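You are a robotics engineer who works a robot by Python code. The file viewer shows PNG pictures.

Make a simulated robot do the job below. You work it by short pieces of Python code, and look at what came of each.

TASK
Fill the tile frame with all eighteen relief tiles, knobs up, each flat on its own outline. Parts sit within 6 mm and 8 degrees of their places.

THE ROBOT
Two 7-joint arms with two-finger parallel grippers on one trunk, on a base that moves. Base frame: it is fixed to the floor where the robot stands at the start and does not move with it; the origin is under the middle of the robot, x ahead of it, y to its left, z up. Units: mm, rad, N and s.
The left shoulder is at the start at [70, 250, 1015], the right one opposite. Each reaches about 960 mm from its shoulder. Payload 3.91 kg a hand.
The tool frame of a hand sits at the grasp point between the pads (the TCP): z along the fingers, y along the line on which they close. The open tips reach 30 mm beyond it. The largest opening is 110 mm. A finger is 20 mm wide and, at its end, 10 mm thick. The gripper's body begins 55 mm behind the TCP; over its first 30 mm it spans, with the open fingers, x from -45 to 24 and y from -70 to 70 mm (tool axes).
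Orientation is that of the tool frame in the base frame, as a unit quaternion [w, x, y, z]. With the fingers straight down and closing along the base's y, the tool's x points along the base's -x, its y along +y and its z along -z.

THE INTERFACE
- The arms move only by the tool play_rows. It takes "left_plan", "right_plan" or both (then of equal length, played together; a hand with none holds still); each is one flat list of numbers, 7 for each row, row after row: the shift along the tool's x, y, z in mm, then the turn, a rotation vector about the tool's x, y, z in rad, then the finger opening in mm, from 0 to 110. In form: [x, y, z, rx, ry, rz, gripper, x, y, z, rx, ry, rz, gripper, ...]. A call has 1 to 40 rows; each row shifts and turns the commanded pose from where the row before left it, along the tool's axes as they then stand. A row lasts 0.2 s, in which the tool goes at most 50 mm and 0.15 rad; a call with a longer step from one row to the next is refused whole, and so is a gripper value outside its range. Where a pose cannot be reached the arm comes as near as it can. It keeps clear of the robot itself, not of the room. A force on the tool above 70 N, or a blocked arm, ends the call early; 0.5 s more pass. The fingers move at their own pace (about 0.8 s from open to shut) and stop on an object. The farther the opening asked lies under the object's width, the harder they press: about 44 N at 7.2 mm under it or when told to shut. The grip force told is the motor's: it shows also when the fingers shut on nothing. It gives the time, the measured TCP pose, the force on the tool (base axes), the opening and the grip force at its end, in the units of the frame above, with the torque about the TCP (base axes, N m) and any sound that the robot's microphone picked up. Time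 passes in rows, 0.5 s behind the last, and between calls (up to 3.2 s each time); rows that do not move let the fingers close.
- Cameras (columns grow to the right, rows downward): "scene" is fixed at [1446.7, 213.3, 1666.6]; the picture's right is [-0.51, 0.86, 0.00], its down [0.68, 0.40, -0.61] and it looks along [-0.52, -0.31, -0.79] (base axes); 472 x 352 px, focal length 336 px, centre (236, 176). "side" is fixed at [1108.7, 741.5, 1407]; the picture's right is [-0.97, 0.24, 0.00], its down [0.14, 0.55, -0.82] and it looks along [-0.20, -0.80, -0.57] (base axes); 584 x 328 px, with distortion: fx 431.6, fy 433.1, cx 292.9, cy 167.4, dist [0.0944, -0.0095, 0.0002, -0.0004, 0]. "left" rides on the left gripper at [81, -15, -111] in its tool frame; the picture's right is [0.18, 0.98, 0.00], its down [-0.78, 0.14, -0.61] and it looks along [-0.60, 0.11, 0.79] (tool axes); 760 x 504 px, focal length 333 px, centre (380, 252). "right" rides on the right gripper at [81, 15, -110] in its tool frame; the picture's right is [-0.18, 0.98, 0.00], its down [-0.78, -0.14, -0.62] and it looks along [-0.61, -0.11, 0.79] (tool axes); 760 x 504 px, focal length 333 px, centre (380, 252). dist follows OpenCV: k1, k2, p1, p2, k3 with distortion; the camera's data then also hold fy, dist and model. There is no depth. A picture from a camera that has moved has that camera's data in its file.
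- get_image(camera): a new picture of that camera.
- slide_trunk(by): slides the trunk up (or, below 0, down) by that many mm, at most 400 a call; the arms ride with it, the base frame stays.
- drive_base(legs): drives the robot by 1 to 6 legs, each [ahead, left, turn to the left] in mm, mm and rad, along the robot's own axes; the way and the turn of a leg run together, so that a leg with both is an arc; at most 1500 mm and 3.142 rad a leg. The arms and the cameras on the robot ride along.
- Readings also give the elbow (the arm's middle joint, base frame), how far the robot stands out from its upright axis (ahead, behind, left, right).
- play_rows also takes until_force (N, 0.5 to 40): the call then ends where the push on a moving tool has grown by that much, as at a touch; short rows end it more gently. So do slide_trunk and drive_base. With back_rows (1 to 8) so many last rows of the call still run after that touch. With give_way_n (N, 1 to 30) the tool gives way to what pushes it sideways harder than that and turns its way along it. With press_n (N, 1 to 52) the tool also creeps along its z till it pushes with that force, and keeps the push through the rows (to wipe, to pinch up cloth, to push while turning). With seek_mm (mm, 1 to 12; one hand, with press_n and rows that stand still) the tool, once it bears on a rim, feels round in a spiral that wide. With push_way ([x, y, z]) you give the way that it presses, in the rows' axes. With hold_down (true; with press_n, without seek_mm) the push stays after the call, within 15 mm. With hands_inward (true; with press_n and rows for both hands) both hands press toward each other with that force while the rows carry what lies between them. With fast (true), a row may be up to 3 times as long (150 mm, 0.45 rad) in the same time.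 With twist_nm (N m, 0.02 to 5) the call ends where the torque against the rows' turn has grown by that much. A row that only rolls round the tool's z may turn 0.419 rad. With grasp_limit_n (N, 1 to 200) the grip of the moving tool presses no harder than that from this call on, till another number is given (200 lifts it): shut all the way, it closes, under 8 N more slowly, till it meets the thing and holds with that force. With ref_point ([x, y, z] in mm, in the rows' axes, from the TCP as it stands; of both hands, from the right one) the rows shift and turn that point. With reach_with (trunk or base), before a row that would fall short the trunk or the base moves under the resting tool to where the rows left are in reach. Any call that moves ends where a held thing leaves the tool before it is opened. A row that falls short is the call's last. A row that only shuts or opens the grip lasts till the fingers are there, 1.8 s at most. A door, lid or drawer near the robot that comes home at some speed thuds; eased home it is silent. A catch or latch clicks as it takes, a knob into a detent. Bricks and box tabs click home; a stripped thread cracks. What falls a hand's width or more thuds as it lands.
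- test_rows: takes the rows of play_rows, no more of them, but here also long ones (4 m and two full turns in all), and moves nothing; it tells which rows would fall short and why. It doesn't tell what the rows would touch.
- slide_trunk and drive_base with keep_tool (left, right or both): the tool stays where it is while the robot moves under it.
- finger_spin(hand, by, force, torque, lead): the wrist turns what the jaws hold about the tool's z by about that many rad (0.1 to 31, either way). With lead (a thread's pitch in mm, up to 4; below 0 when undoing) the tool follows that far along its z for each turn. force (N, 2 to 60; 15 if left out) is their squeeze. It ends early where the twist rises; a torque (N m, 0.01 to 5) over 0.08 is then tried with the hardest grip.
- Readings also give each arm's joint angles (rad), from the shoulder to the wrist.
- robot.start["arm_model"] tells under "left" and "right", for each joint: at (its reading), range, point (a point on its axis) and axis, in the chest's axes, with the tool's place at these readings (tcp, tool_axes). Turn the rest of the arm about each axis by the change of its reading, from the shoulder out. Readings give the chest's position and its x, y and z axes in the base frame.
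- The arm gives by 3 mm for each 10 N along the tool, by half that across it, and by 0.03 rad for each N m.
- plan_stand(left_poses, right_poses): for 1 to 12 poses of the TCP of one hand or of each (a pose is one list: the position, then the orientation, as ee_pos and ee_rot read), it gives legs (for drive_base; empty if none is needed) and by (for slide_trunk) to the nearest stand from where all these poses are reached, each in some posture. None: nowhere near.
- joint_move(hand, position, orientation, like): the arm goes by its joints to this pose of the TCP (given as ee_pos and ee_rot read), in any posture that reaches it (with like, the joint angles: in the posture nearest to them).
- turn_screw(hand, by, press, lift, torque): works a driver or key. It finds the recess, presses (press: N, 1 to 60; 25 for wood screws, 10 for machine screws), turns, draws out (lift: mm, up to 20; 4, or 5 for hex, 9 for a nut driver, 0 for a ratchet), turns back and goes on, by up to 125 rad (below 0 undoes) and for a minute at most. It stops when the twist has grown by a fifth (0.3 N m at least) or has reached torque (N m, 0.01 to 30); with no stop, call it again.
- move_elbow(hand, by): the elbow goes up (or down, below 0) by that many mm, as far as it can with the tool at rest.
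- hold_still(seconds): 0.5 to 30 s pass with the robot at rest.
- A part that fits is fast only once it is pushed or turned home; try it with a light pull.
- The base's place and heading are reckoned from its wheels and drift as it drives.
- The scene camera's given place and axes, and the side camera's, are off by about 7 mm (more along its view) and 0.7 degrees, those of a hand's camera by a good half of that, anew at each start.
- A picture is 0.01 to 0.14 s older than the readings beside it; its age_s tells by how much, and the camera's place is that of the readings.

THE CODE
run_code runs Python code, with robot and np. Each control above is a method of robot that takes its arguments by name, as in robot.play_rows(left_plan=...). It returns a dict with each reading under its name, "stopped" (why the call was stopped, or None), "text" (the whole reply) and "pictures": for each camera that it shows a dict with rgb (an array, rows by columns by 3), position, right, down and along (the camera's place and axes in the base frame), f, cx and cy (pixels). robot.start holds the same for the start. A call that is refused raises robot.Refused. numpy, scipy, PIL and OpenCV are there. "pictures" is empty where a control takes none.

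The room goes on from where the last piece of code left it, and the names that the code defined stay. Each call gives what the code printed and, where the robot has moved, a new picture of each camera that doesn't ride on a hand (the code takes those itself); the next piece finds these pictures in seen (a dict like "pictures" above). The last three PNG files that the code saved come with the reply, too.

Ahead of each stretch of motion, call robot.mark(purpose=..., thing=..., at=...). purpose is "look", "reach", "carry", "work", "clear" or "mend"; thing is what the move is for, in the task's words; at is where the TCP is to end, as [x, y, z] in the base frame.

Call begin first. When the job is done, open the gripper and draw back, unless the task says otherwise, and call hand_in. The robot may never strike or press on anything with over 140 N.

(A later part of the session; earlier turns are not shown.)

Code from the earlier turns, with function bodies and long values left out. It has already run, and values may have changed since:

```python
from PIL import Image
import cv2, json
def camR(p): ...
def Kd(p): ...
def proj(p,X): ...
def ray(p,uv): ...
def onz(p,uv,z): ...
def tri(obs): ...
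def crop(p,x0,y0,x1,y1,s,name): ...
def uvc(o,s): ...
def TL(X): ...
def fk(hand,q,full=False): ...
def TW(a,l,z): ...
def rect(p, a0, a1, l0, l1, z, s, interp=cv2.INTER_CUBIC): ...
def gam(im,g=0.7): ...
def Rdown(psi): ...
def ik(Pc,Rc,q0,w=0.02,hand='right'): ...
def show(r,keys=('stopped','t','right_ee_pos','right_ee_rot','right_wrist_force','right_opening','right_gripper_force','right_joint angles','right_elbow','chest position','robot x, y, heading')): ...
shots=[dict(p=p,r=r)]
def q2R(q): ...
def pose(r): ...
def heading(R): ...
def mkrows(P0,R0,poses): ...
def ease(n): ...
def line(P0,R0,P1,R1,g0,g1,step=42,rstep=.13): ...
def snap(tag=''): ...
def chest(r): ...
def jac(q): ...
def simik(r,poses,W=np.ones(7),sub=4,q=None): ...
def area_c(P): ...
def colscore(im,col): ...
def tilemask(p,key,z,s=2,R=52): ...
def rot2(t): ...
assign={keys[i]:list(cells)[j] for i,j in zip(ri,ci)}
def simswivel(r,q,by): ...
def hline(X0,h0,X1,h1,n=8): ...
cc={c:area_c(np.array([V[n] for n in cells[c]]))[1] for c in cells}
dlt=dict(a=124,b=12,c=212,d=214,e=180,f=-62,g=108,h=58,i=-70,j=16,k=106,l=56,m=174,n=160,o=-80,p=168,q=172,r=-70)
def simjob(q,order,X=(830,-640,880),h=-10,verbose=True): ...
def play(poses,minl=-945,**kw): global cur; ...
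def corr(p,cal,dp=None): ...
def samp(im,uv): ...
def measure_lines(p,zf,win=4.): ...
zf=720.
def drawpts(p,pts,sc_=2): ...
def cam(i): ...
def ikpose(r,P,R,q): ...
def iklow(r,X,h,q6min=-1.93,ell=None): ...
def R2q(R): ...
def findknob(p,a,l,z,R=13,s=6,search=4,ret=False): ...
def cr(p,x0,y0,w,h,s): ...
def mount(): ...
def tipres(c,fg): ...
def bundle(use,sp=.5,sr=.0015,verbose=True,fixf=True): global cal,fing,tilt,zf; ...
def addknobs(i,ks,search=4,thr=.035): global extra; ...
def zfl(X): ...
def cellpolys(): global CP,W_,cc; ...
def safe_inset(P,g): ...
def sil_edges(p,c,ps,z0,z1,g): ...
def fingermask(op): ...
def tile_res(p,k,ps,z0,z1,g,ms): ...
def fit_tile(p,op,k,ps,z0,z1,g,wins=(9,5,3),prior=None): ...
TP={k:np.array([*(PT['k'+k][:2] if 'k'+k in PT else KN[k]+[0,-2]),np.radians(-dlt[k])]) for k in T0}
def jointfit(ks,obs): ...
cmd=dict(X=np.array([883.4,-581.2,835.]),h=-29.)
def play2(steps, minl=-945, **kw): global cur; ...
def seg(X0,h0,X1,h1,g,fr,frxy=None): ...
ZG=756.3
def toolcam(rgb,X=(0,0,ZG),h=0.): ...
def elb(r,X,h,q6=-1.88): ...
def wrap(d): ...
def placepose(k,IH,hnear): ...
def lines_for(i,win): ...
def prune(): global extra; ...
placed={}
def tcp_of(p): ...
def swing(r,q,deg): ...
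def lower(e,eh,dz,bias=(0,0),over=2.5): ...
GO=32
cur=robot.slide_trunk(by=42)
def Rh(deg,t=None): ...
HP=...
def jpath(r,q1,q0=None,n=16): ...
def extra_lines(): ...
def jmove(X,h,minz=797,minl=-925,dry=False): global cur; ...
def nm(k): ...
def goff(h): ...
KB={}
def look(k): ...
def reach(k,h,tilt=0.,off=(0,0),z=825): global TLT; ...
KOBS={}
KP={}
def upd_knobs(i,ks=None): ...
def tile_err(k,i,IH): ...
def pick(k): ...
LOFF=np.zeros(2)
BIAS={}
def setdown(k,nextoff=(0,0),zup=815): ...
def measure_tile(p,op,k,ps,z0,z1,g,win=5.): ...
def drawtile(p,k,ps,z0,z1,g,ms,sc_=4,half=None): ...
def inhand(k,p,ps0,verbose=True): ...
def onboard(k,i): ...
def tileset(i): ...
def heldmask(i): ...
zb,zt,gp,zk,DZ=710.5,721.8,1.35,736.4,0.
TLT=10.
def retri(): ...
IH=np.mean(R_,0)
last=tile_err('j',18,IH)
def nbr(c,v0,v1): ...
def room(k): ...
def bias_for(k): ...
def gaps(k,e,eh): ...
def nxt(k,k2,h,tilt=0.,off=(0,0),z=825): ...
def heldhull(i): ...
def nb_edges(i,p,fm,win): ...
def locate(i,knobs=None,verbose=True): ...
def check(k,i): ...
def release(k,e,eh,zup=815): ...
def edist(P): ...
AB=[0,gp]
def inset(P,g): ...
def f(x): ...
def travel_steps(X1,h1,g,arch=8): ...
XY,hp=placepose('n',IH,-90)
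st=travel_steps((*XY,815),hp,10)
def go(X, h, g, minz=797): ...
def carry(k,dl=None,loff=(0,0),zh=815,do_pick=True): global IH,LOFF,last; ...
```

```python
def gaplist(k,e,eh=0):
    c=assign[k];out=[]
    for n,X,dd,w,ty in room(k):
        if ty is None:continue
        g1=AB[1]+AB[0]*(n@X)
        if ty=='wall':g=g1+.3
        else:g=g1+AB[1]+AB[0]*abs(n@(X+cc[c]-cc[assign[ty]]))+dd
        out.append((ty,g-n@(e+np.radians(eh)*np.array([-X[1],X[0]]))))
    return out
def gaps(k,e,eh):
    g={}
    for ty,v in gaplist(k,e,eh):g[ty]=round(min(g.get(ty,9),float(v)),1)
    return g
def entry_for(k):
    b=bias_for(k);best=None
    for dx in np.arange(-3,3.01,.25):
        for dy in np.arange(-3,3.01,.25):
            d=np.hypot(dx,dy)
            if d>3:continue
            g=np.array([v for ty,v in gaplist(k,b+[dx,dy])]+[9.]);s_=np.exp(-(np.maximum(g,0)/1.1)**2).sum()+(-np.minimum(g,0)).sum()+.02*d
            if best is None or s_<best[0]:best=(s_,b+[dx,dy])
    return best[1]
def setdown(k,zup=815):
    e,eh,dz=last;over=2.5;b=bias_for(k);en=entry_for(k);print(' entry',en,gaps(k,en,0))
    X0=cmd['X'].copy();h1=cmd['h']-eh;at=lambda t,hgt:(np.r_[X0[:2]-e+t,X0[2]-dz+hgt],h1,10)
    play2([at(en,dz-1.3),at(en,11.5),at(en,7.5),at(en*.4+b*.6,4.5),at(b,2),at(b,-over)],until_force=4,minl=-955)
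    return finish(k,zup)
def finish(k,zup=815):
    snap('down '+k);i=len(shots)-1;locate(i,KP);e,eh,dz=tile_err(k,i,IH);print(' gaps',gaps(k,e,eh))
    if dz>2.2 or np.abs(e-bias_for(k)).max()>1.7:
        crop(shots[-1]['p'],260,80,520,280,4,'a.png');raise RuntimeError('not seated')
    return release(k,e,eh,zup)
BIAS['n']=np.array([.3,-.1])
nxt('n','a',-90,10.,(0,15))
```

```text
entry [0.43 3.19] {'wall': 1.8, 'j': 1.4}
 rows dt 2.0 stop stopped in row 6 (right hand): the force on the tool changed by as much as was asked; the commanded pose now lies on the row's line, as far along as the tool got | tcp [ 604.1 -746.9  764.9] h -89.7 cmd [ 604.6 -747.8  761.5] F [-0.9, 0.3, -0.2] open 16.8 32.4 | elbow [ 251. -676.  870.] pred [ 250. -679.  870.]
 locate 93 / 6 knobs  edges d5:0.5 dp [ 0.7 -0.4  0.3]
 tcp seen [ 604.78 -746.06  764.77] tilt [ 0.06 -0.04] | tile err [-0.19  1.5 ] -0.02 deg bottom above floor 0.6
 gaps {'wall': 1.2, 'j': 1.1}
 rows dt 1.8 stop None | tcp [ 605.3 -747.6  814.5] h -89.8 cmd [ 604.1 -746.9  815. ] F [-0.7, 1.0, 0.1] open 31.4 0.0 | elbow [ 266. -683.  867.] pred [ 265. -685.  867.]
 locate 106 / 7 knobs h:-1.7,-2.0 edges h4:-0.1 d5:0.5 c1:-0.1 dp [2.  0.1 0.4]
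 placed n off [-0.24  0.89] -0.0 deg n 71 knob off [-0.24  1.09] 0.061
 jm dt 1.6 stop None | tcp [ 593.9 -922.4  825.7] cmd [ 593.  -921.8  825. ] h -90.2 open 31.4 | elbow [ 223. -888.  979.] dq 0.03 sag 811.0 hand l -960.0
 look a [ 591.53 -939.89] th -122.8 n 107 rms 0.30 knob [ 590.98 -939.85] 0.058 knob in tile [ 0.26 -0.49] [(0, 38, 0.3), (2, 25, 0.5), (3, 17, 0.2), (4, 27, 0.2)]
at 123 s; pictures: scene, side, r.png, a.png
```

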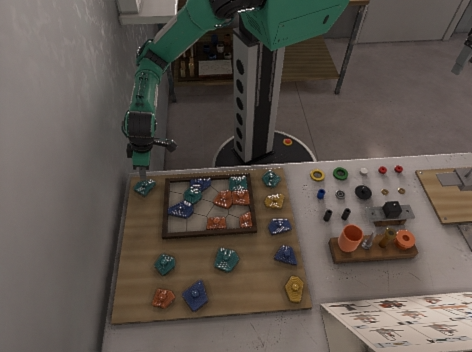

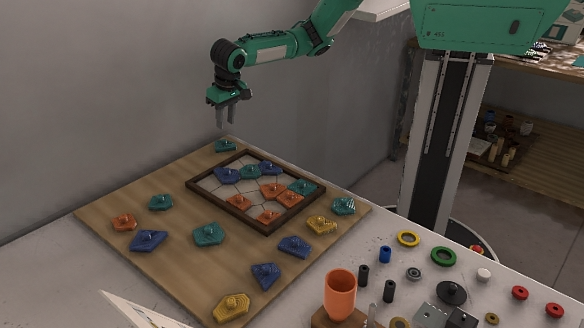

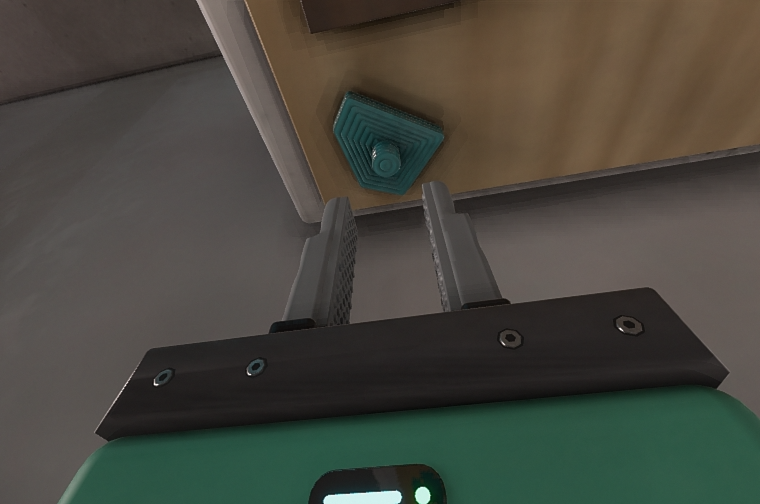

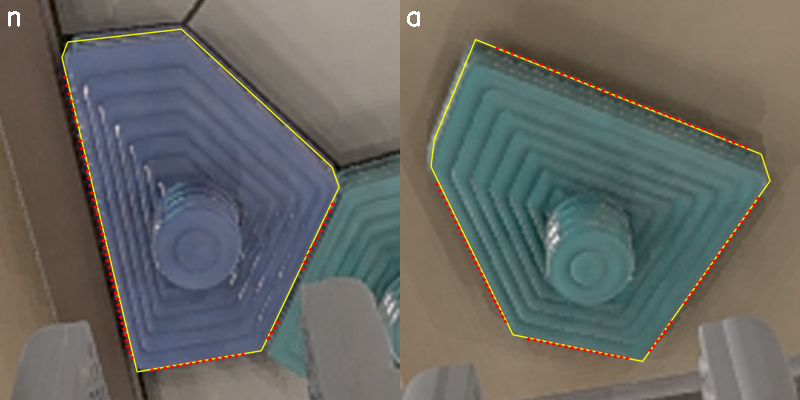

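```python
TP['a'][1]-=.7;carry('a',loff=(0,20))
```

```text
rows dt 3.1 stop None | tcp [ 591.3 -916.2  818.9] h -90.2 cmd [ 591.5 -916.4  820. ] F [-0.1, 0.6, -0.6] open 16.7 32.4 | elbow [ 220. -883.  973.] pred [ 220. -885.  973.]
 inhand a [ 6.47 -0.15] th -32.5 (exp -32.8) n 42 rms 0.07 [(0, 21, -0.0), (2, 7, -0.1), (3, 10, -0.1), (4, 4, -0.1)]
 jm dt 2.7 stop None | tcp [ 604.9 -679.4  815.7] cmd [ 604.8 -679.3  815. ] h 32.8 open 16.7 | elbow [ 230. -776.  901.] dq 0.02 sag 804.0 hand l -956.0
 inhand a [ 6.25 -0.23] th -32.5 (exp -32.5) n 62 rms 0.19 [(0, 34, -0.1), (1, 11, 0.2), (2, 7, -0.1), (3, 10, -0.3)]
 locate 106 / 7 knobs j:-0.5,-0.8 n:-0.6,-1.8 edges h4:-0.2 h5:-0.0 j3:0.2 j5:0.5 n1:0.1 n3:0.6 dp [-0.5 -1.4 -0.4]
 tcp seen [ 604.42 -678.77  816.11] tilt [-0.09 -0.08] | tile err [-0.15  0.3 ] 0.30 deg bottom above floor 51.9
 rows dt 1.0 stop None | tcp [ 603.9 -679.8  778.8] h 32.2 cmd [ 605.3 -679.5  778.1] F [0.4, 0.0, -0.1] open 16.7 32.6 | elbow [ 219. -771.  904.] pred [ 218. -771.  904.]
 inhand a [ 6.21 -0.16] th -32.8 (exp -32.5) n 46 rms 0.04 [(0, 38, 0.0), (1, 1, 0.0), (2, 7, -0.0)]
 locate 96 / 6 knobs n:-1.1,-2.5 edges j3:0.1 j5:0.5 n1:-0.1 n3:0.7 dp [-0.1 -0.8  0.3]
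 tcp seen [ 604.16 -679.63  778.15] tilt [-0.14 -0.1 ] | tile err [-0.42 -0.64] -0.29 deg bottom above floor 13.9
 aim [ 0.42 -0.05] gaps now {'wall': 1.0, 'n': 1.7, 'd': 3.9, 'm': 2.1} gaps at aim {'wall': 2.0, 'n': 2.3, 'd': 3.1, 'm': 1.6}
at 130 s; pictures: scene, side, r.png, a.png
```

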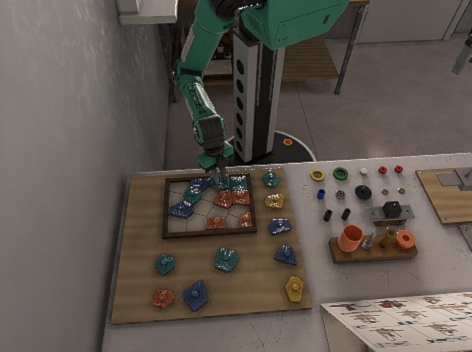

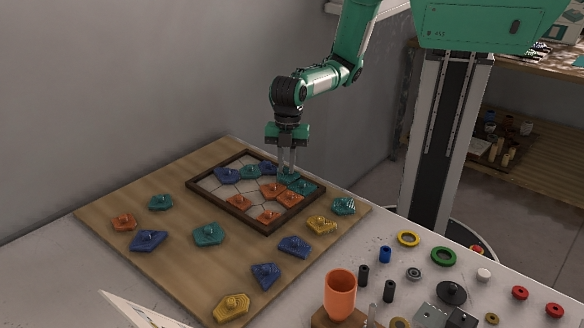

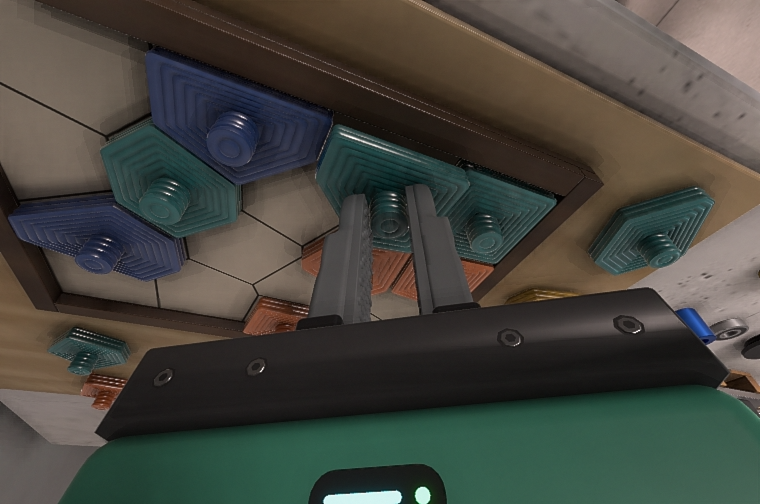

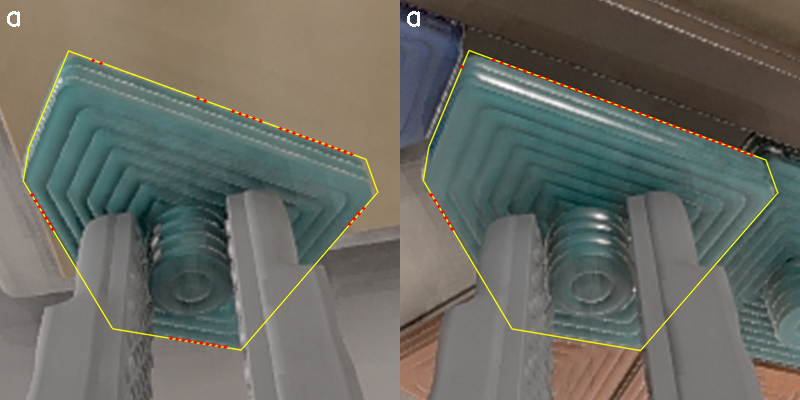

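```python
nxt('a','r',35)
```

```text
entry [ 0.92 -0.3 ] {'wall': 2.5, 'n': 2.1, 'd': 2.6, 'm': 1.8}
 rows dt 1.3 stop stopped in row 4 (right hand): the force on the tool changed by as much as was asked; the commanded pose now lies on the row's line, as far along as the tool got | tcp [ 606.7 -680.6  774.7] h 32.2 cmd [ 605.8 -679.2  761.7] F [0.3, -0.6, -0.7] open 16.7 31.5 | elbow [ 219. -771.  904.] pred [ 216. -770.  904.]
 locate 94 / 6 knobs n:-1.5,-2.4 edges j3:0.1 j5:0.5 n1:-0.0 n3:0.7 dp [-0.2 -1.   0. ]
 tcp seen [ 605.36 -680.11  775.91] tilt [-0.15 -0.1 ] | tile err [ 0.78 -1.12] -0.29 deg bottom above floor 11.7
 gaps {'wall': 2.1, 'n': 1.3, 'd': 2.7, 'm': 2.5}
Traceback (most recent call last):
  File "code59", line 1, in <module>
    nxt('a','r',35)
    ~~~^^^^^^^^^^^^
  File "code45", line 12, in nxt
    im=setdown(k);Image.fromarray(im).save('a.png')
  File "code57", line 28, in setdown
    return finish(k,zup)
  File "code57", line 32, in finish
    crop(shots[-1]['p'],260,80,520,280,4,'a.png');raise RuntimeError('not seated')
                                                  ^^^^^^^^^^^^^^^^^^^^^^^^^^^^^^^^
RuntimeError: not seated
at 131 s; pictures: scene, side, r.png, a.png
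```

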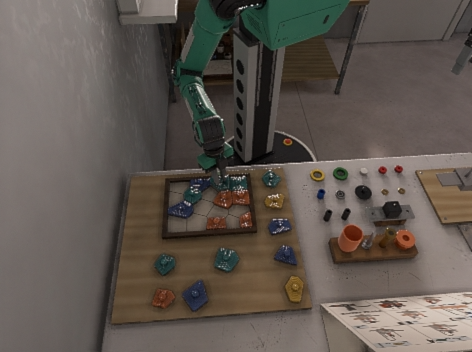

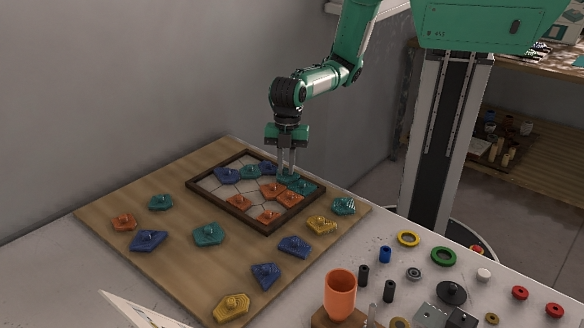

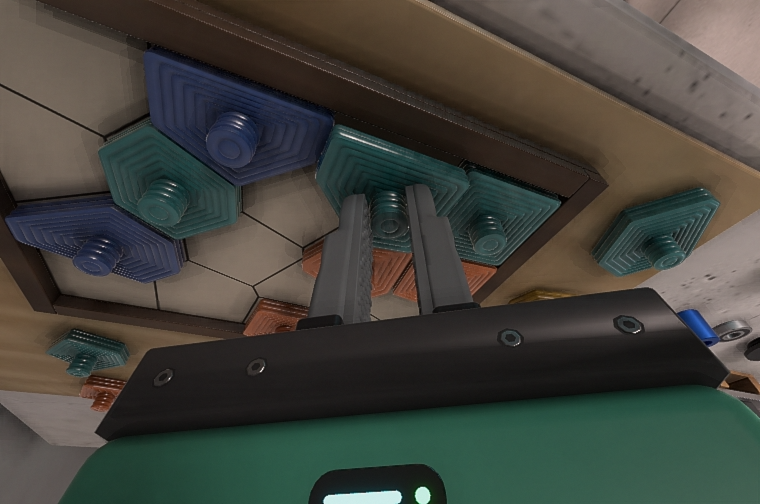

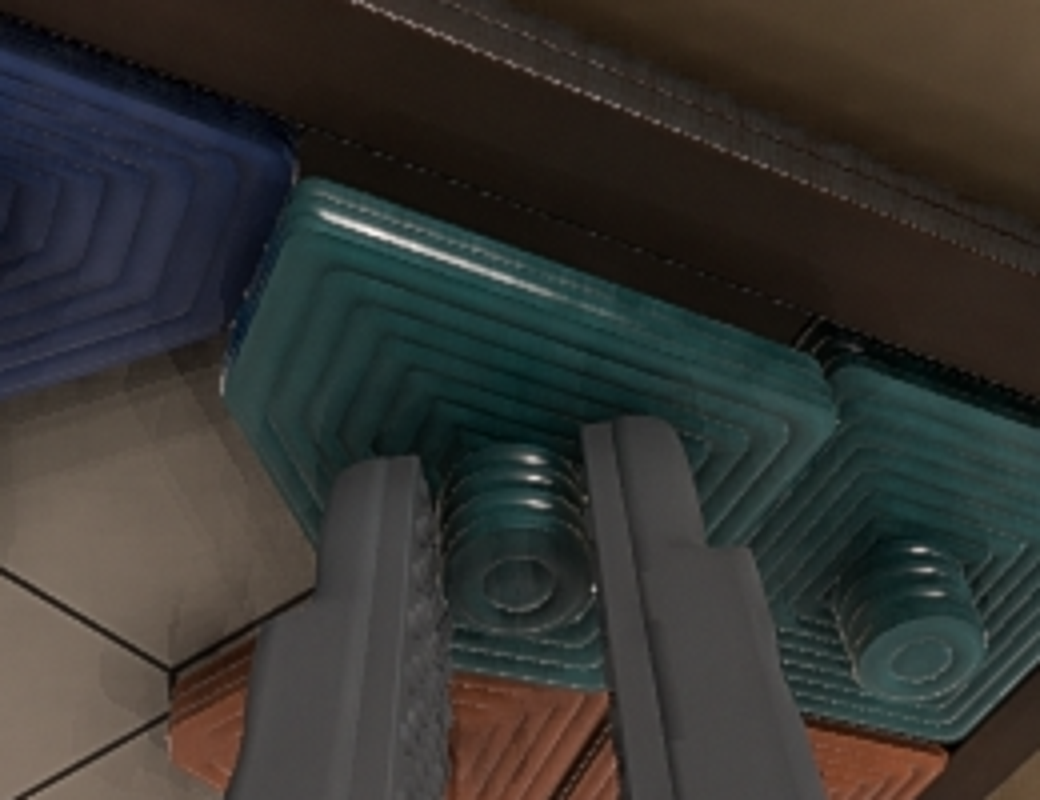

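```python
def overlay(i,k,R=62,s=8,held=True,z=None):
    z=zf+zt-zb if z is None else z
    p=cam(i);a,l=cc[assign[k]];im=gam(rect(p,a-R,a+R,l-R,l+R,z,s),.5).copy()
    f=lambda Q:(np.c_[(l+R-Q[:,1])*s-.5,(a+R-Q[:,0])*s-.5]*16).round().astype(np.int32)
    for k2,ps in placed.items():
        cv2.polylines(im,[f(inset(CP[assign[k2]],gp)@rot2(ps[2]).T+ps[:2])],True,(255,255,0),1,cv2.LINE_AA,4)
    if held:
        e,eh,dz=tile_err(k,i,IH);cv2.polylines(im,[f(inset(CP[assign[k]],gp)@rot2(np.radians(eh)).T+cc[assign[k]]+e)],True,(255,0,0),1,cv2.LINE_AA,4)
    return im
i=len(shots)-1;print(cur['right_wrist_torque'],cur['right_wrist_force'])
Image.fromarray(overlay(i,'a')).save('a.png');Image.fromarray(overlay(i-2,'a',held=False,R=100,s=5)).save('b.png')
```

```text
[0.01, -0.03, -0.03] [0.3, -0.6, -0.7]
 tcp seen [ 605.36 -680.11  775.91] tilt [-0.15 -0.1 ] | tile err [ 0.78 -1.12] -0.29 deg bottom above floor 11.7
at 131 s; pictures: a.png, b.png
```

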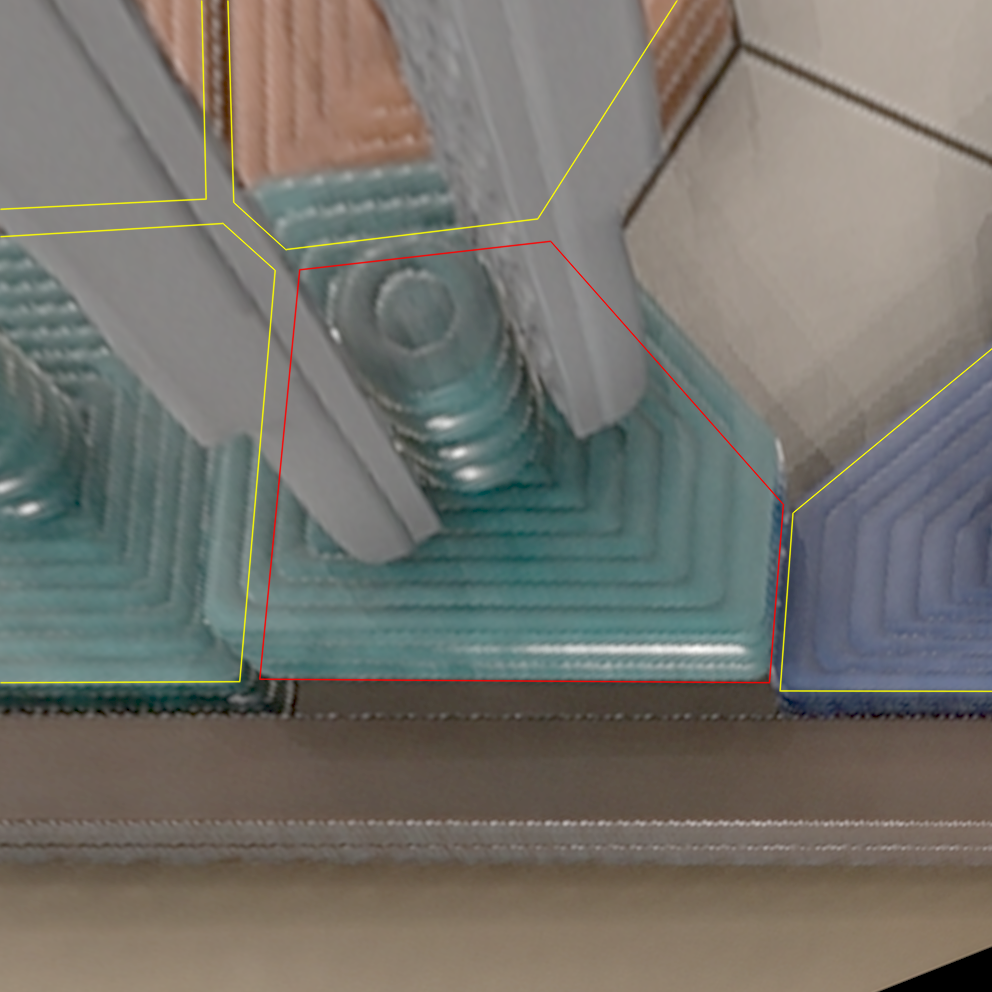

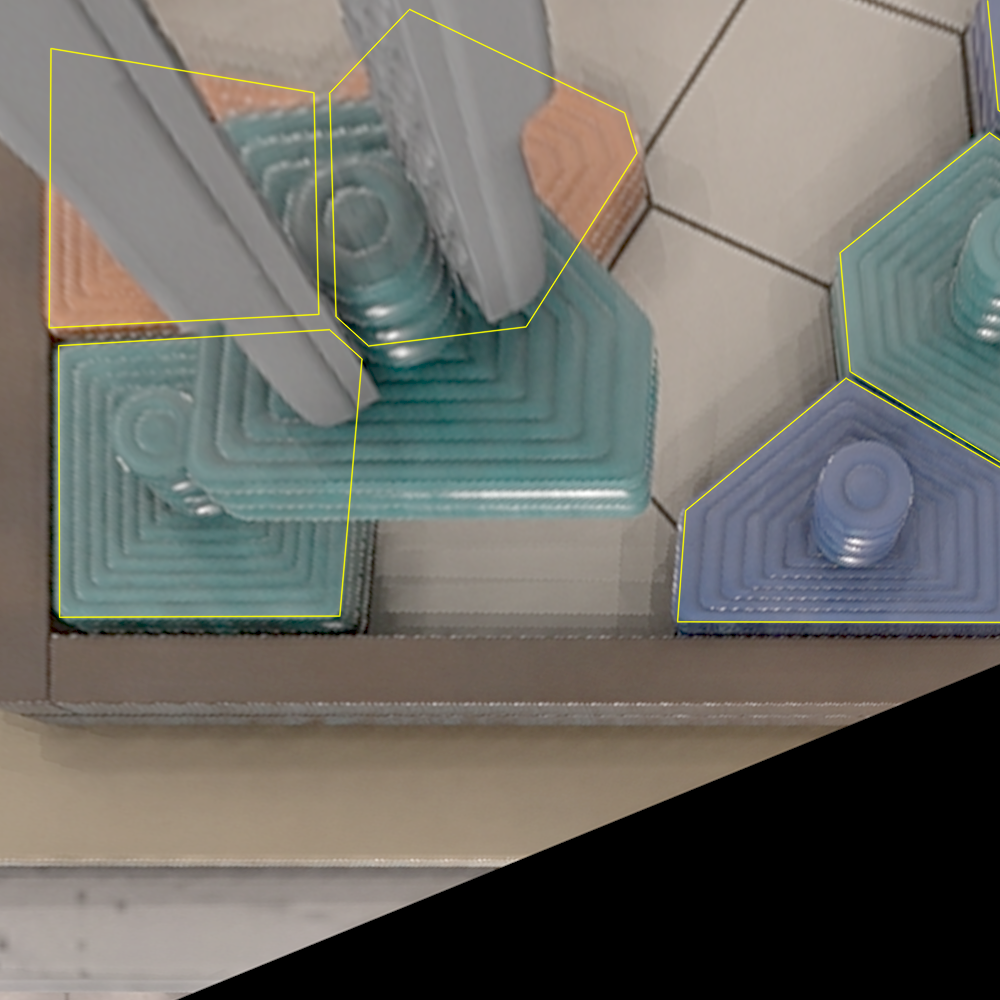

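```python
def press_slide(k,d,dh=0.,n=6,pre=2,post=5,N=3):
    X=cmd['X'].copy();h=cmd['h'];d=np.array(d,float)
    st=[(X,h,10)]*pre+[(X+np.r_[d*t,0],h+dh*t,10) for t in np.arange(1,n+1)/n];st+=[st[-1]]*post
    way=Rh(h).T@np.array([0,0,-1.])
    play2(st,press_n=N,push_way=[float(x) for x in way],minl=-955);cmd['X']=TL(pose(cur)[0])[0]
robot.mark(purpose='work',thing=nm('a')+', ease it into its place',at=[float(x) for x in TW(605.3,-678.5,764.3)])
press_slide('a',(-.2,1.6),.4)
snap('down a');i=len(shots)-1;locate(i,KP);e,eh,dz=tile_err('a',i,IH);Image.fromarray(overlay(i,'a')).save('a.png')
```

```text
rows dt 2.7 stop None | tcp [ 607.  -678.5  774.7] h 32.7 cmd [ 606.5 -679.   774.7] F [0.3, 0.0, 2.1] open 16.7 32.2 | elbow [ 218. -773.  904.] pred [ 218. -773.  905.]
 locate 96 / 6 knobs n:-1.1,-2.2 edges j3:0.0 j5:0.5 n1:0.0 n3:0.6 dp [-0.5 -1.6  0.7]
 tcp seen [ 605.47 -679.71  775.83] tilt [-0.13 -0.03] | tile err [ 0.88 -0.61] 0.24 deg bottom above floor 11.6
 tcp seen [ 605.47 -679.71  775.83] tilt [-0.13 -0.03] | tile err [ 0.88 -0.61] 0.24 deg bottom above floor 11.6
at 134 s; pictures: scene, side, r.png, a.png
```

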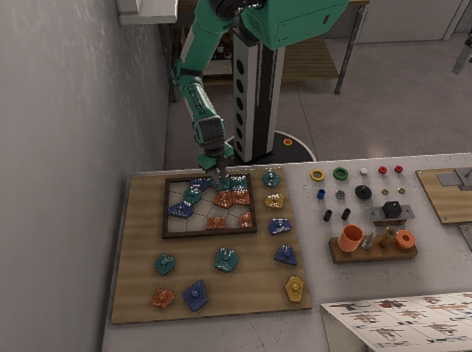

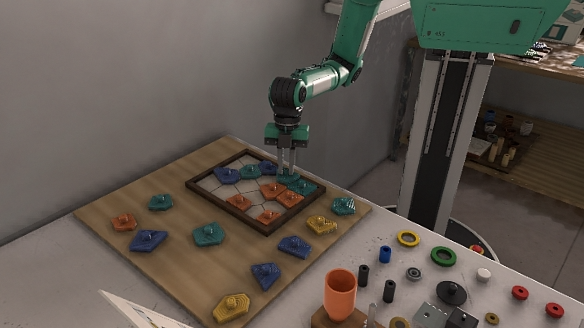

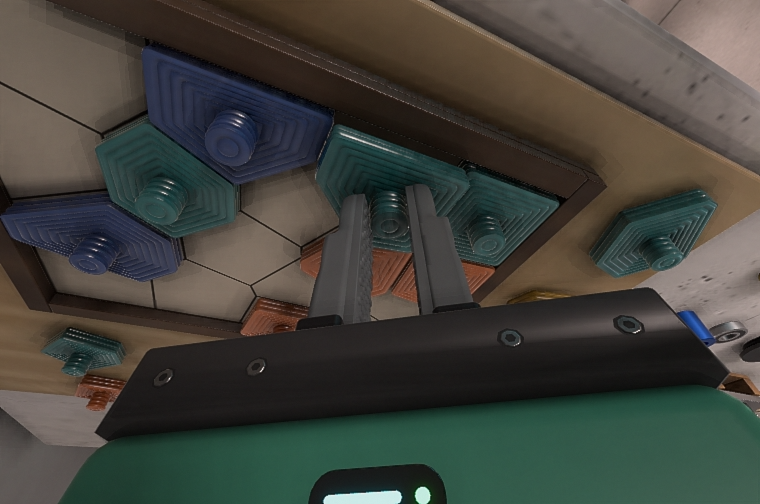

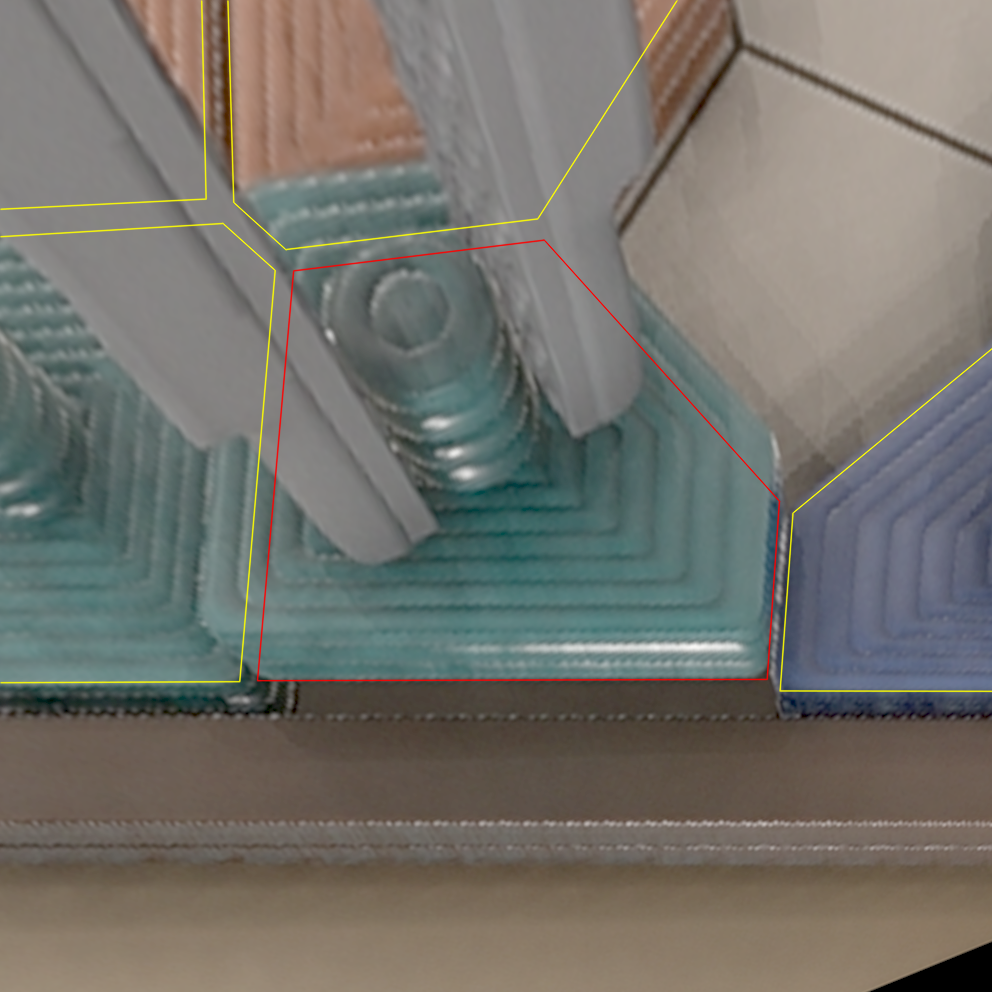

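```python
print(cur['text']);T=TL(cur['right_wrist_torque'])[0];F=TL(cur['right_wrist_force'])[0];print(T.tolist(),F)
print([ (s.get('tag'),TL(s['r']['right_wrist_torque'])[0].round(2).tolist(),s['r']['right_wrist_force'][2]) for s in shots[-6:]])
crop(shots[-1]['p'],300,100,480,260,7,'a.png')
```

```text
t: 134.2
left_ee_pos: [519.4, 335.0, 1199.5]
left_ee_rot: [-0.001, -0.506, 0.863, 0.0]
left_wrist_force: [0.1, 0.7, -0.1]
left_mean force: [-0.18, 0.01, -0.15]
left_wrist_torque: [-0.01, 0.01, -0.03]
left_opening: 110.2
left_gripper_force: 0.0
left_joint angles: [1.478, 0.63, -1.082, 1.775, 1.581, -2.011, 1.127]
left_elbow: [181.7, 334.5, 1232.9]
right_ee_pos: [889.2, -195.3, 774.7]
right_ee_rot: [0.071, -0.561, 0.824, 0.048]
right_wrist_force: [0.3, 0.0, 2.1]
right_mean force: [0.02, -0.46, 2.51]
right_wrist_torque: [-0.08, -0.06, 0.01]
right_opening: 16.7
right_gripper_force: 32.2
right_joint angles: [-0.513, 0.176, 0.403, 2.224, 0.405, -1.62, -0.333]
right_elbow: [628.5, -499.4, 904.1]
right joints allow a turn about the tool's z of: [1.047, -3.84]
trunk travel left (down, up): [-690.0, 250.0]
robot x, y, heading: [394.4, -242.1, 1.063]
stands out: [621.0, 290.0, 555.0, 466.0]
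chest position: [397.5, -244.3, 1255.0]
chest axes: [[0.4884, 0.8726, -0.0023], [-0.8726, 0.4884, -0.0001], [0.001, 0.002, 1.0]]
stops so far: 1
[-0.09998256601837907, -0.0018672151403823633, 0.01] [ 0.24 -0.18  2.1 ]
[('hov a', [-0.03, 0.02, -0.03], -0.4), ('held a', [-0.01, 0.04, 0.01], -0.6), ('place a', [0.01, -0.01, 0.0], -0.6), ('low a', [-0.05, 0.06, 0.03], -0.1), ('down a', [-0.01, -0.03, -0.03], -0.7), ('down a', [-0.1, -0.0, 0.01], 2.1)]
at 134 s; pictures: a.png
```

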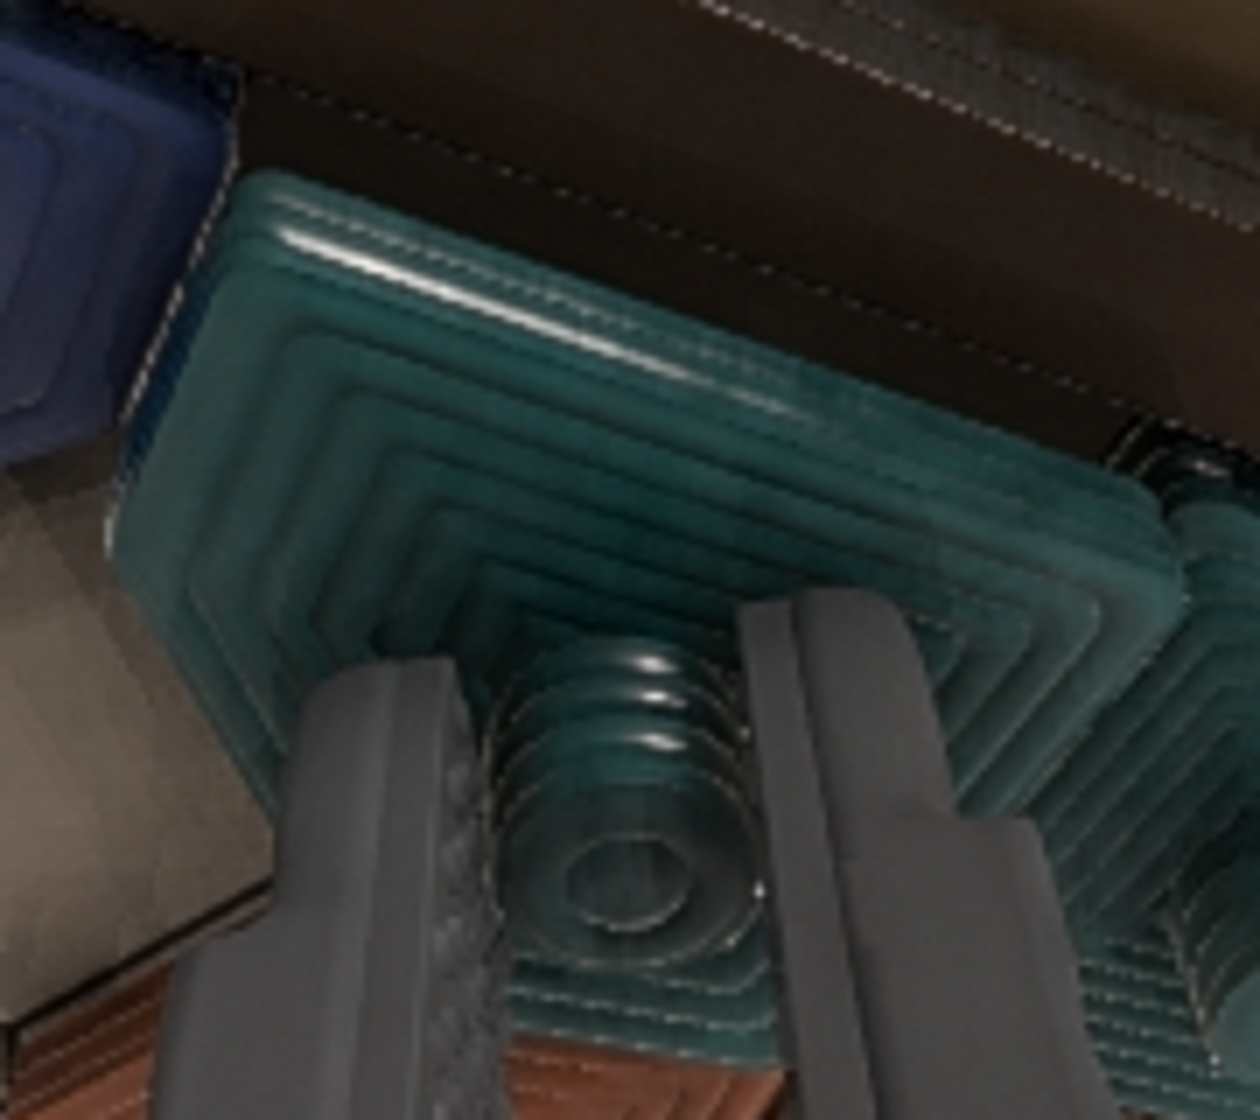

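```python
press_slide('a',(-.2,1.6),0.,pre=0,n=6,post=5)
snap('down a');i=len(shots)-1;locate(i,KP);e,eh,dz=tile_err('a',i,IH);print(TL(cur['right_wrist_torque']));Image.fromarray(overlay(i,'a')).save('a.png')
```

```text
rows dt 2.6 stop None | tcp [ 605.4 -678.3  766.8] h 32.7 cmd [ 606.8 -676.9  774.7] F [0.1, -1.0, -0.1] open 16.7 32.8 | elbow [ 216. -771.  903.] pred [ 218. -773.  904.]
 locate 90 / 6 knobs n:-0.8,-2.3 edges j3:0.1 j5:0.4 n1:0.0 n3:0.6 dp [-0.6 -1.4 -0. ]
 tcp seen [ 605.12 -677.86  765.67] tilt [-0.16  0.19] | tile err [0.5  1.41] 0.24 deg bottom above floor 1.5
[[0.02 0.02 0.  ]]
 tcp seen [ 605.12 -677.86  765.67] tilt [-0.16  0.19] | tile err [0.5  1.41] 0.24 deg bottom above floor 1.5
at 137 s; pictures: scene, side, r.png, a.png
```

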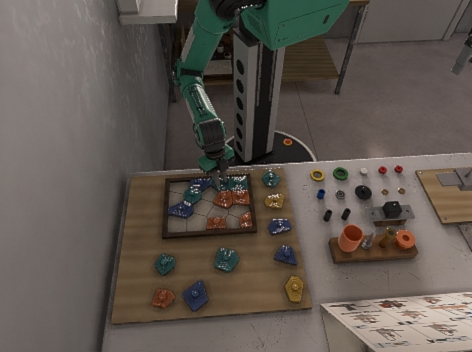

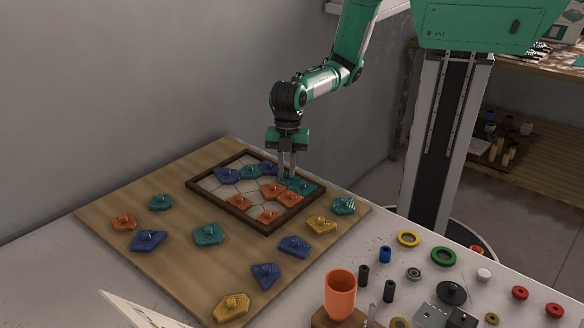

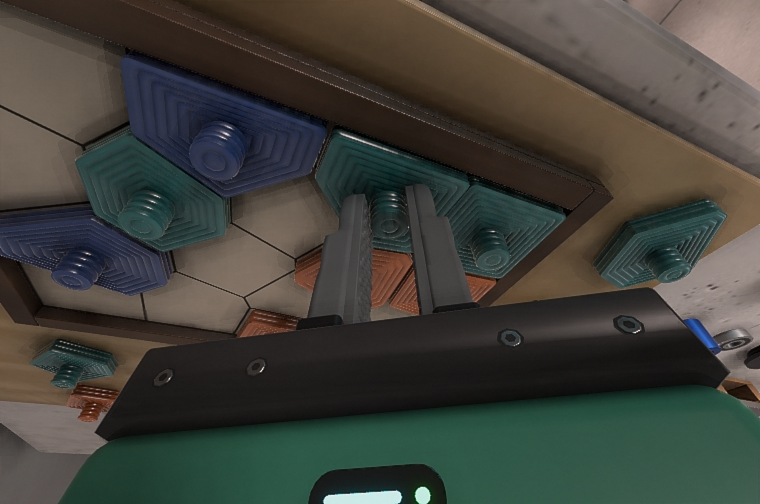

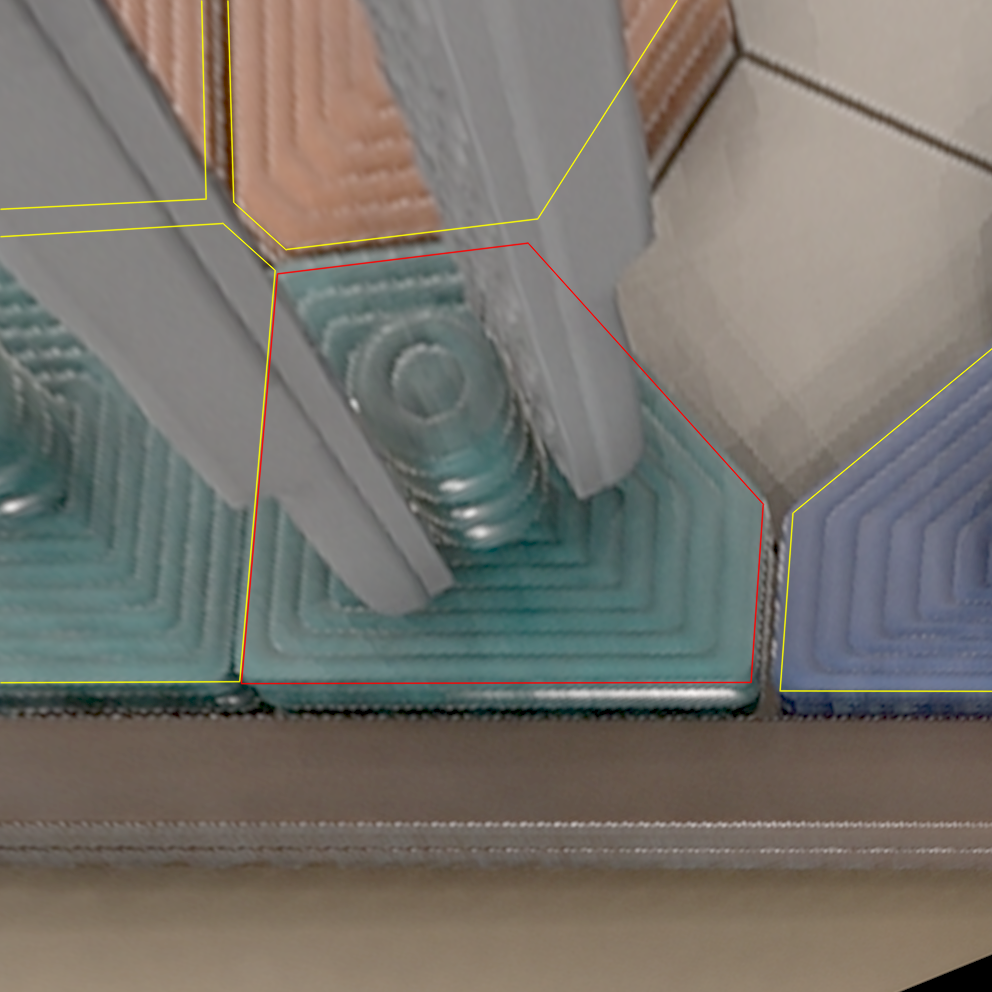

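```python
def gaplist(k,e,eh=0):
    return [(ty,(1.25 if ty=='wall' else 1.9+dd)-n@(e+np.radians(eh)*np.array([-X[1],X[0]]))) for n,X,dd,w,ty in room(k) if ty is not None]
def rest_down(k,d,dz):
    X=cmd['X'];play2([(X+np.r_[np.array(d),-dz*.4],cmd['h'],10),(X+np.r_[np.array(d),-dz-3],cmd['h'],10)],until_force=4,minl=-955)
placed['n'][1]+=.4;placed['m'][1]+=.6;KP.pop('m',None);KOBS.pop('m',None)
rest_down('a',(0,-.8),1.5);im=finish('a');i=len(shots)-1
Image.fromarray(overlay(i,'a',held=False,R=110,s=4.5)).save('b.png')
im2=reach('e',-20);Image.fromarray(np.hstack([im,im2[:,:400]])).save('a.png')
```

```text
rows dt 1.2 stop stopped in row 2 (right hand): the force on the tool changed by as much as was asked; the commanded pose now lies on the row's line, as far along as the tool got | tcp [ 606.2 -677.9  762.9] h 32.7 cmd [ 605.4 -679.1  762.3] F [0.0, -0.6, -0.4] open 16.7 32.4 | elbow [ 216. -772.  904.] pred [ 215. -771.  904.]
 locate 90 / 6 knobs n:-1.0,-2.5 edges j3:-0.0 j5:0.5 n1:0.3 n3:0.4 dp [-0.3 -1.   1.1]
 tcp seen [ 605.55 -678.08  764.1 ] tilt [-0.15  0.11] | tile err [0.94 1.12] 0.22 deg bottom above floor -0.1
 gaps {'wall': 2.1, 'n': 1.7, 'd': 1.5, 'm': 0.2}
 rows dt 1.6 stop None | tcp [ 606.9 -678.   816. ] h 32.7 cmd [ 606.2 -677.9  815. ] F [0.0, -0.4, -0.2] open 31.8 0.1 | elbow [ 233. -781.  904.] pred [ 229. -780.  903.]
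 locate 115 / 7 knobs j:-0.4,-1.0 n:-1.0,-1.7 edges h4:-0.2 h5:-0.0 j3:0.2 j5:0.5 b2:0.3 d6:-0.2 n1:0.5 n3:0.4 n4:0.5 dp [-0.5 -0.7 -0.3]
 placed a off [1.21 1.21] 0.2 deg n 67 knob off [0.61 1.21] 0.055
Traceback (most recent call last):
  File "code64", line 9, in <module>
    im2=reach('e',-20);Image.fromarray(np.hstack([im,im2[:,:400]])).save('a.png')
  File "code34", line 40, in reach
    jmove((*(XY+off),z),h,minz=788);snap('hov '+k);return look(k)
    ~~~~~^^^^^^^^^^^^^^^^^^^^^^^^^^
  File "code34", line 19, in jmove
    if dry or jp[:,5].min()<minl or jp[:,2].min()<minz or jp[:,6].min()<830 or jp[:,7].min()<-985: raise RuntimeError('path %s\n%s'%(q,jp.round()))
                                                                                                   ^^^^^^^^^^^^^^^^^^^^^^^^^^^^^^^^^^^^^^^^^^^^^^^^
RuntimeError: path [ 0.13  0.75  0.34  1.34  0.64 -1.74  0.38]
[[ 604. -679.  819.   10.  231. -783.  903. -770.]
 [ 623. -684.  809.    9.  252. -788.  900. -772.]
 [ 643. -691.  801.    8.  272. -794.  897. -779.]
 [ 663. -698.  794.    7.  293. -799.  896. -786.]
 [ 683. -707.  789.    7.  314. -804.  896. -794.]
 [ 703. -716.  785.    6.  334. -809.  898. -802.]
 [ 723. -726.  783.    5.  355. -814.  900. -811.]
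 [ 742. -737.  782.    4.  375. -818.  904. -821.]
 [ 762. -749.  782.    3.  394. -823.  908. -831.]
 [ 781. -762.  785.    3.  414. -828.  914. -842.]
 [ 800. -776.  788.    2.  432. -832.  921. -854.]
 [ 818. -790.  793.    1.  450. -837.  929. -869.]
 [ 835. -806.  800.    1.  467. -841.  938. -886.]
 [ 852. -823.  808.    0.  483. -846.  948. -903.]
 [ 867. -840.  817.    0.  499. -851.  959. -921.]
 [ 881. -858.  828.    0.  513. -856.  971. -939.]]
at 140 s; pictures: scene, side, r.png, b.png
```

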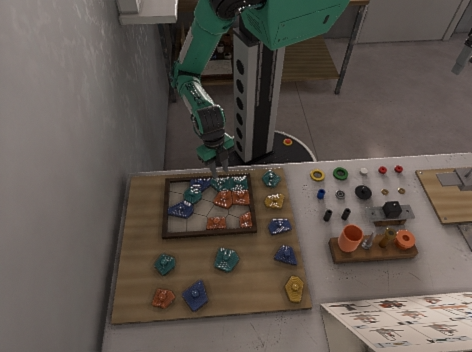

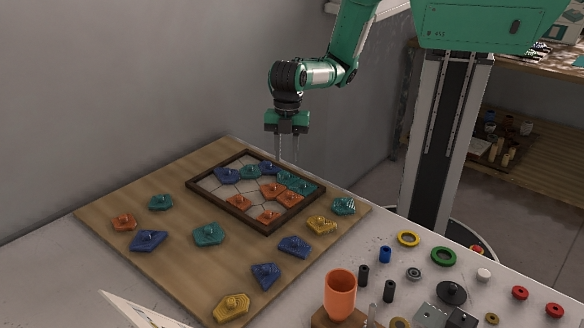

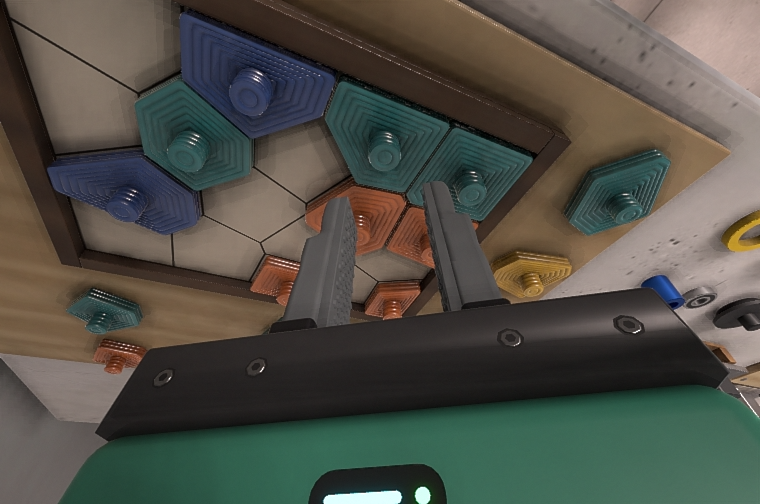

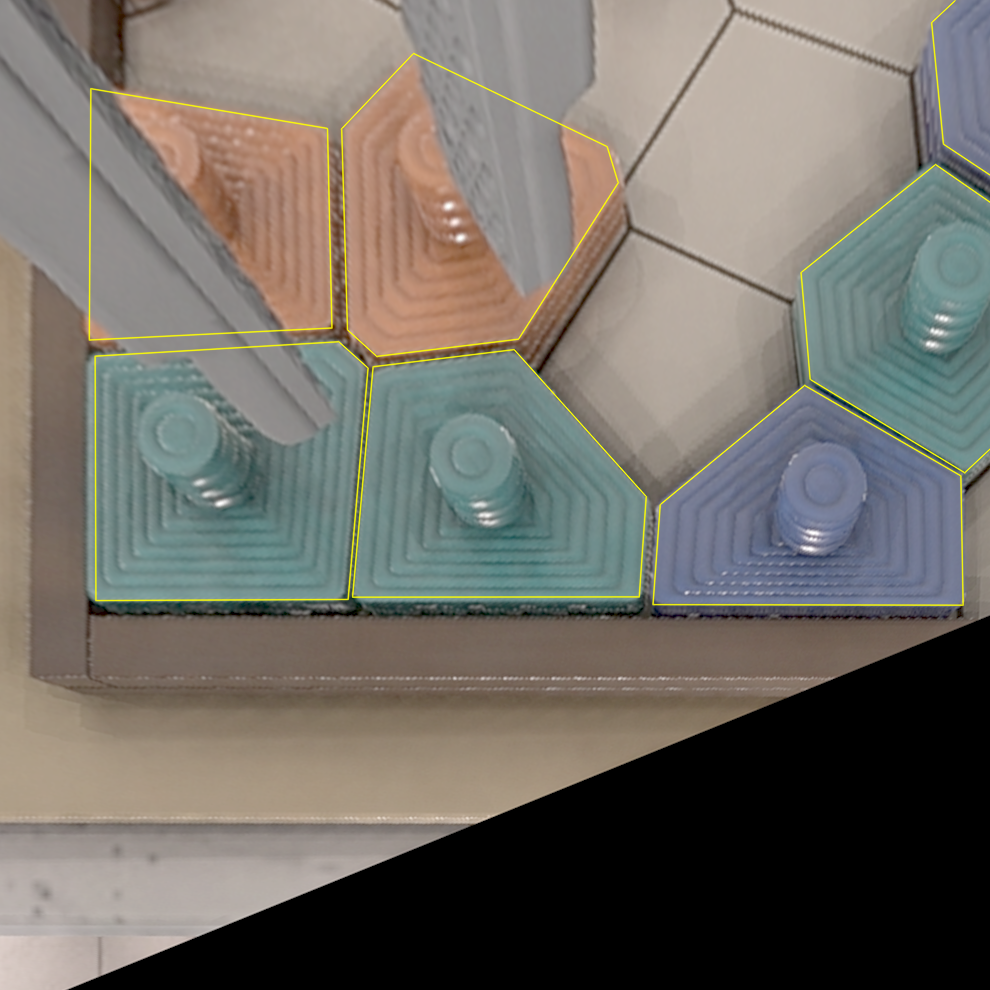

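```python
placed['m'][1]=cc[15][1]+.8;KP.pop('m',None);KOBS.pop('m',None);upd_knobs(len(shots)-1,['m'])
def rows_travel(X,h,g,t0,t1):
    global cur,TLT
    st=travel_steps(X,h,g);n=len(st);s=ease(n)
    poses=[(TW(*X_),Rh(h_,t0+(t1-t0)*u),g_) for (X_,h_,g_),u in zip(st,s)]
    o=simik(cur,poses,sub=3);E=np.array([x[1] for x in o]);hl=min(TL(P+HP@R.T)[:,1].min() for P,R,g_ in poses)
    print(' sim elbow minl %.0f maxz %.0f err %.1f hand l %.0f'%(E[:,1].min(),E[:,2].max(),max(x[2] for x in o),hl),o[-1][0])
    if E[:,1].min()<-905 or E[:,2].max()>1060 or max(x[2] for x in o)>1 or hl<-985:return False
    tt=cur['t'];cur=robot.play_rows(right_plan=mkrows(TW(*cmd['X']),Rh(cmd['h'],t0),poses));TLT=t1;cmd.update(X=np.array(X,float),h=h);P,R=pose(cur)
    print(' rows dt %.1f'%(cur['t']-tt),cur['stopped'],TL(P)[0],'elbow',TL(cur['right_elbow'])[0].round(),'pred',E[-1].round());extra_lines()
    if cur['stopped']:raise RuntimeError('stopped')
    return True
def reach(k,h,tilt=0.,off=(0,0),z=825,t0=None):
    global TLT
    t0=TLT if t0 is None else t0;TLT=tilt;XY=TP[k][:2]+goff(h)
    robot.mark(purpose='reach',thing=nm(k),at=[float(x) for x in TW(*XY,ZG)])
    if not rows_travel((*(XY+off),z),h,GO,t0,tilt): jmove((*(XY+off),z),h,minz=788)
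    snap('hov '+k);return look(k)
Image.fromarray(reach('e',-85,t0=10.)).save('a.png')
```

```text
sim elbow minl -779 maxz 925 err 0.0 hand l -906 [ 0.44  0.35  0.84  1.34 -0.11 -1.88  1.  ]
 rows dt 3.8 None [ 884.28 -855.26  825.8 ] elbow [ 564. -691.  926.] pred [ 562. -693.  925.]
 look e [ 882.31 -854.86] th -181.9 n 89 rms 0.45 knob [ 881.73 -854.13] 0.063 knob in tile [ 0.6  -0.71] [(0, 25, 0.0), (1, 24, -0.3), (2, 12, -0.2), (3, 5, -0.2), (4, 23, -0.6)]
at 143 s; pictures: scene, side, r.png, a.png
```

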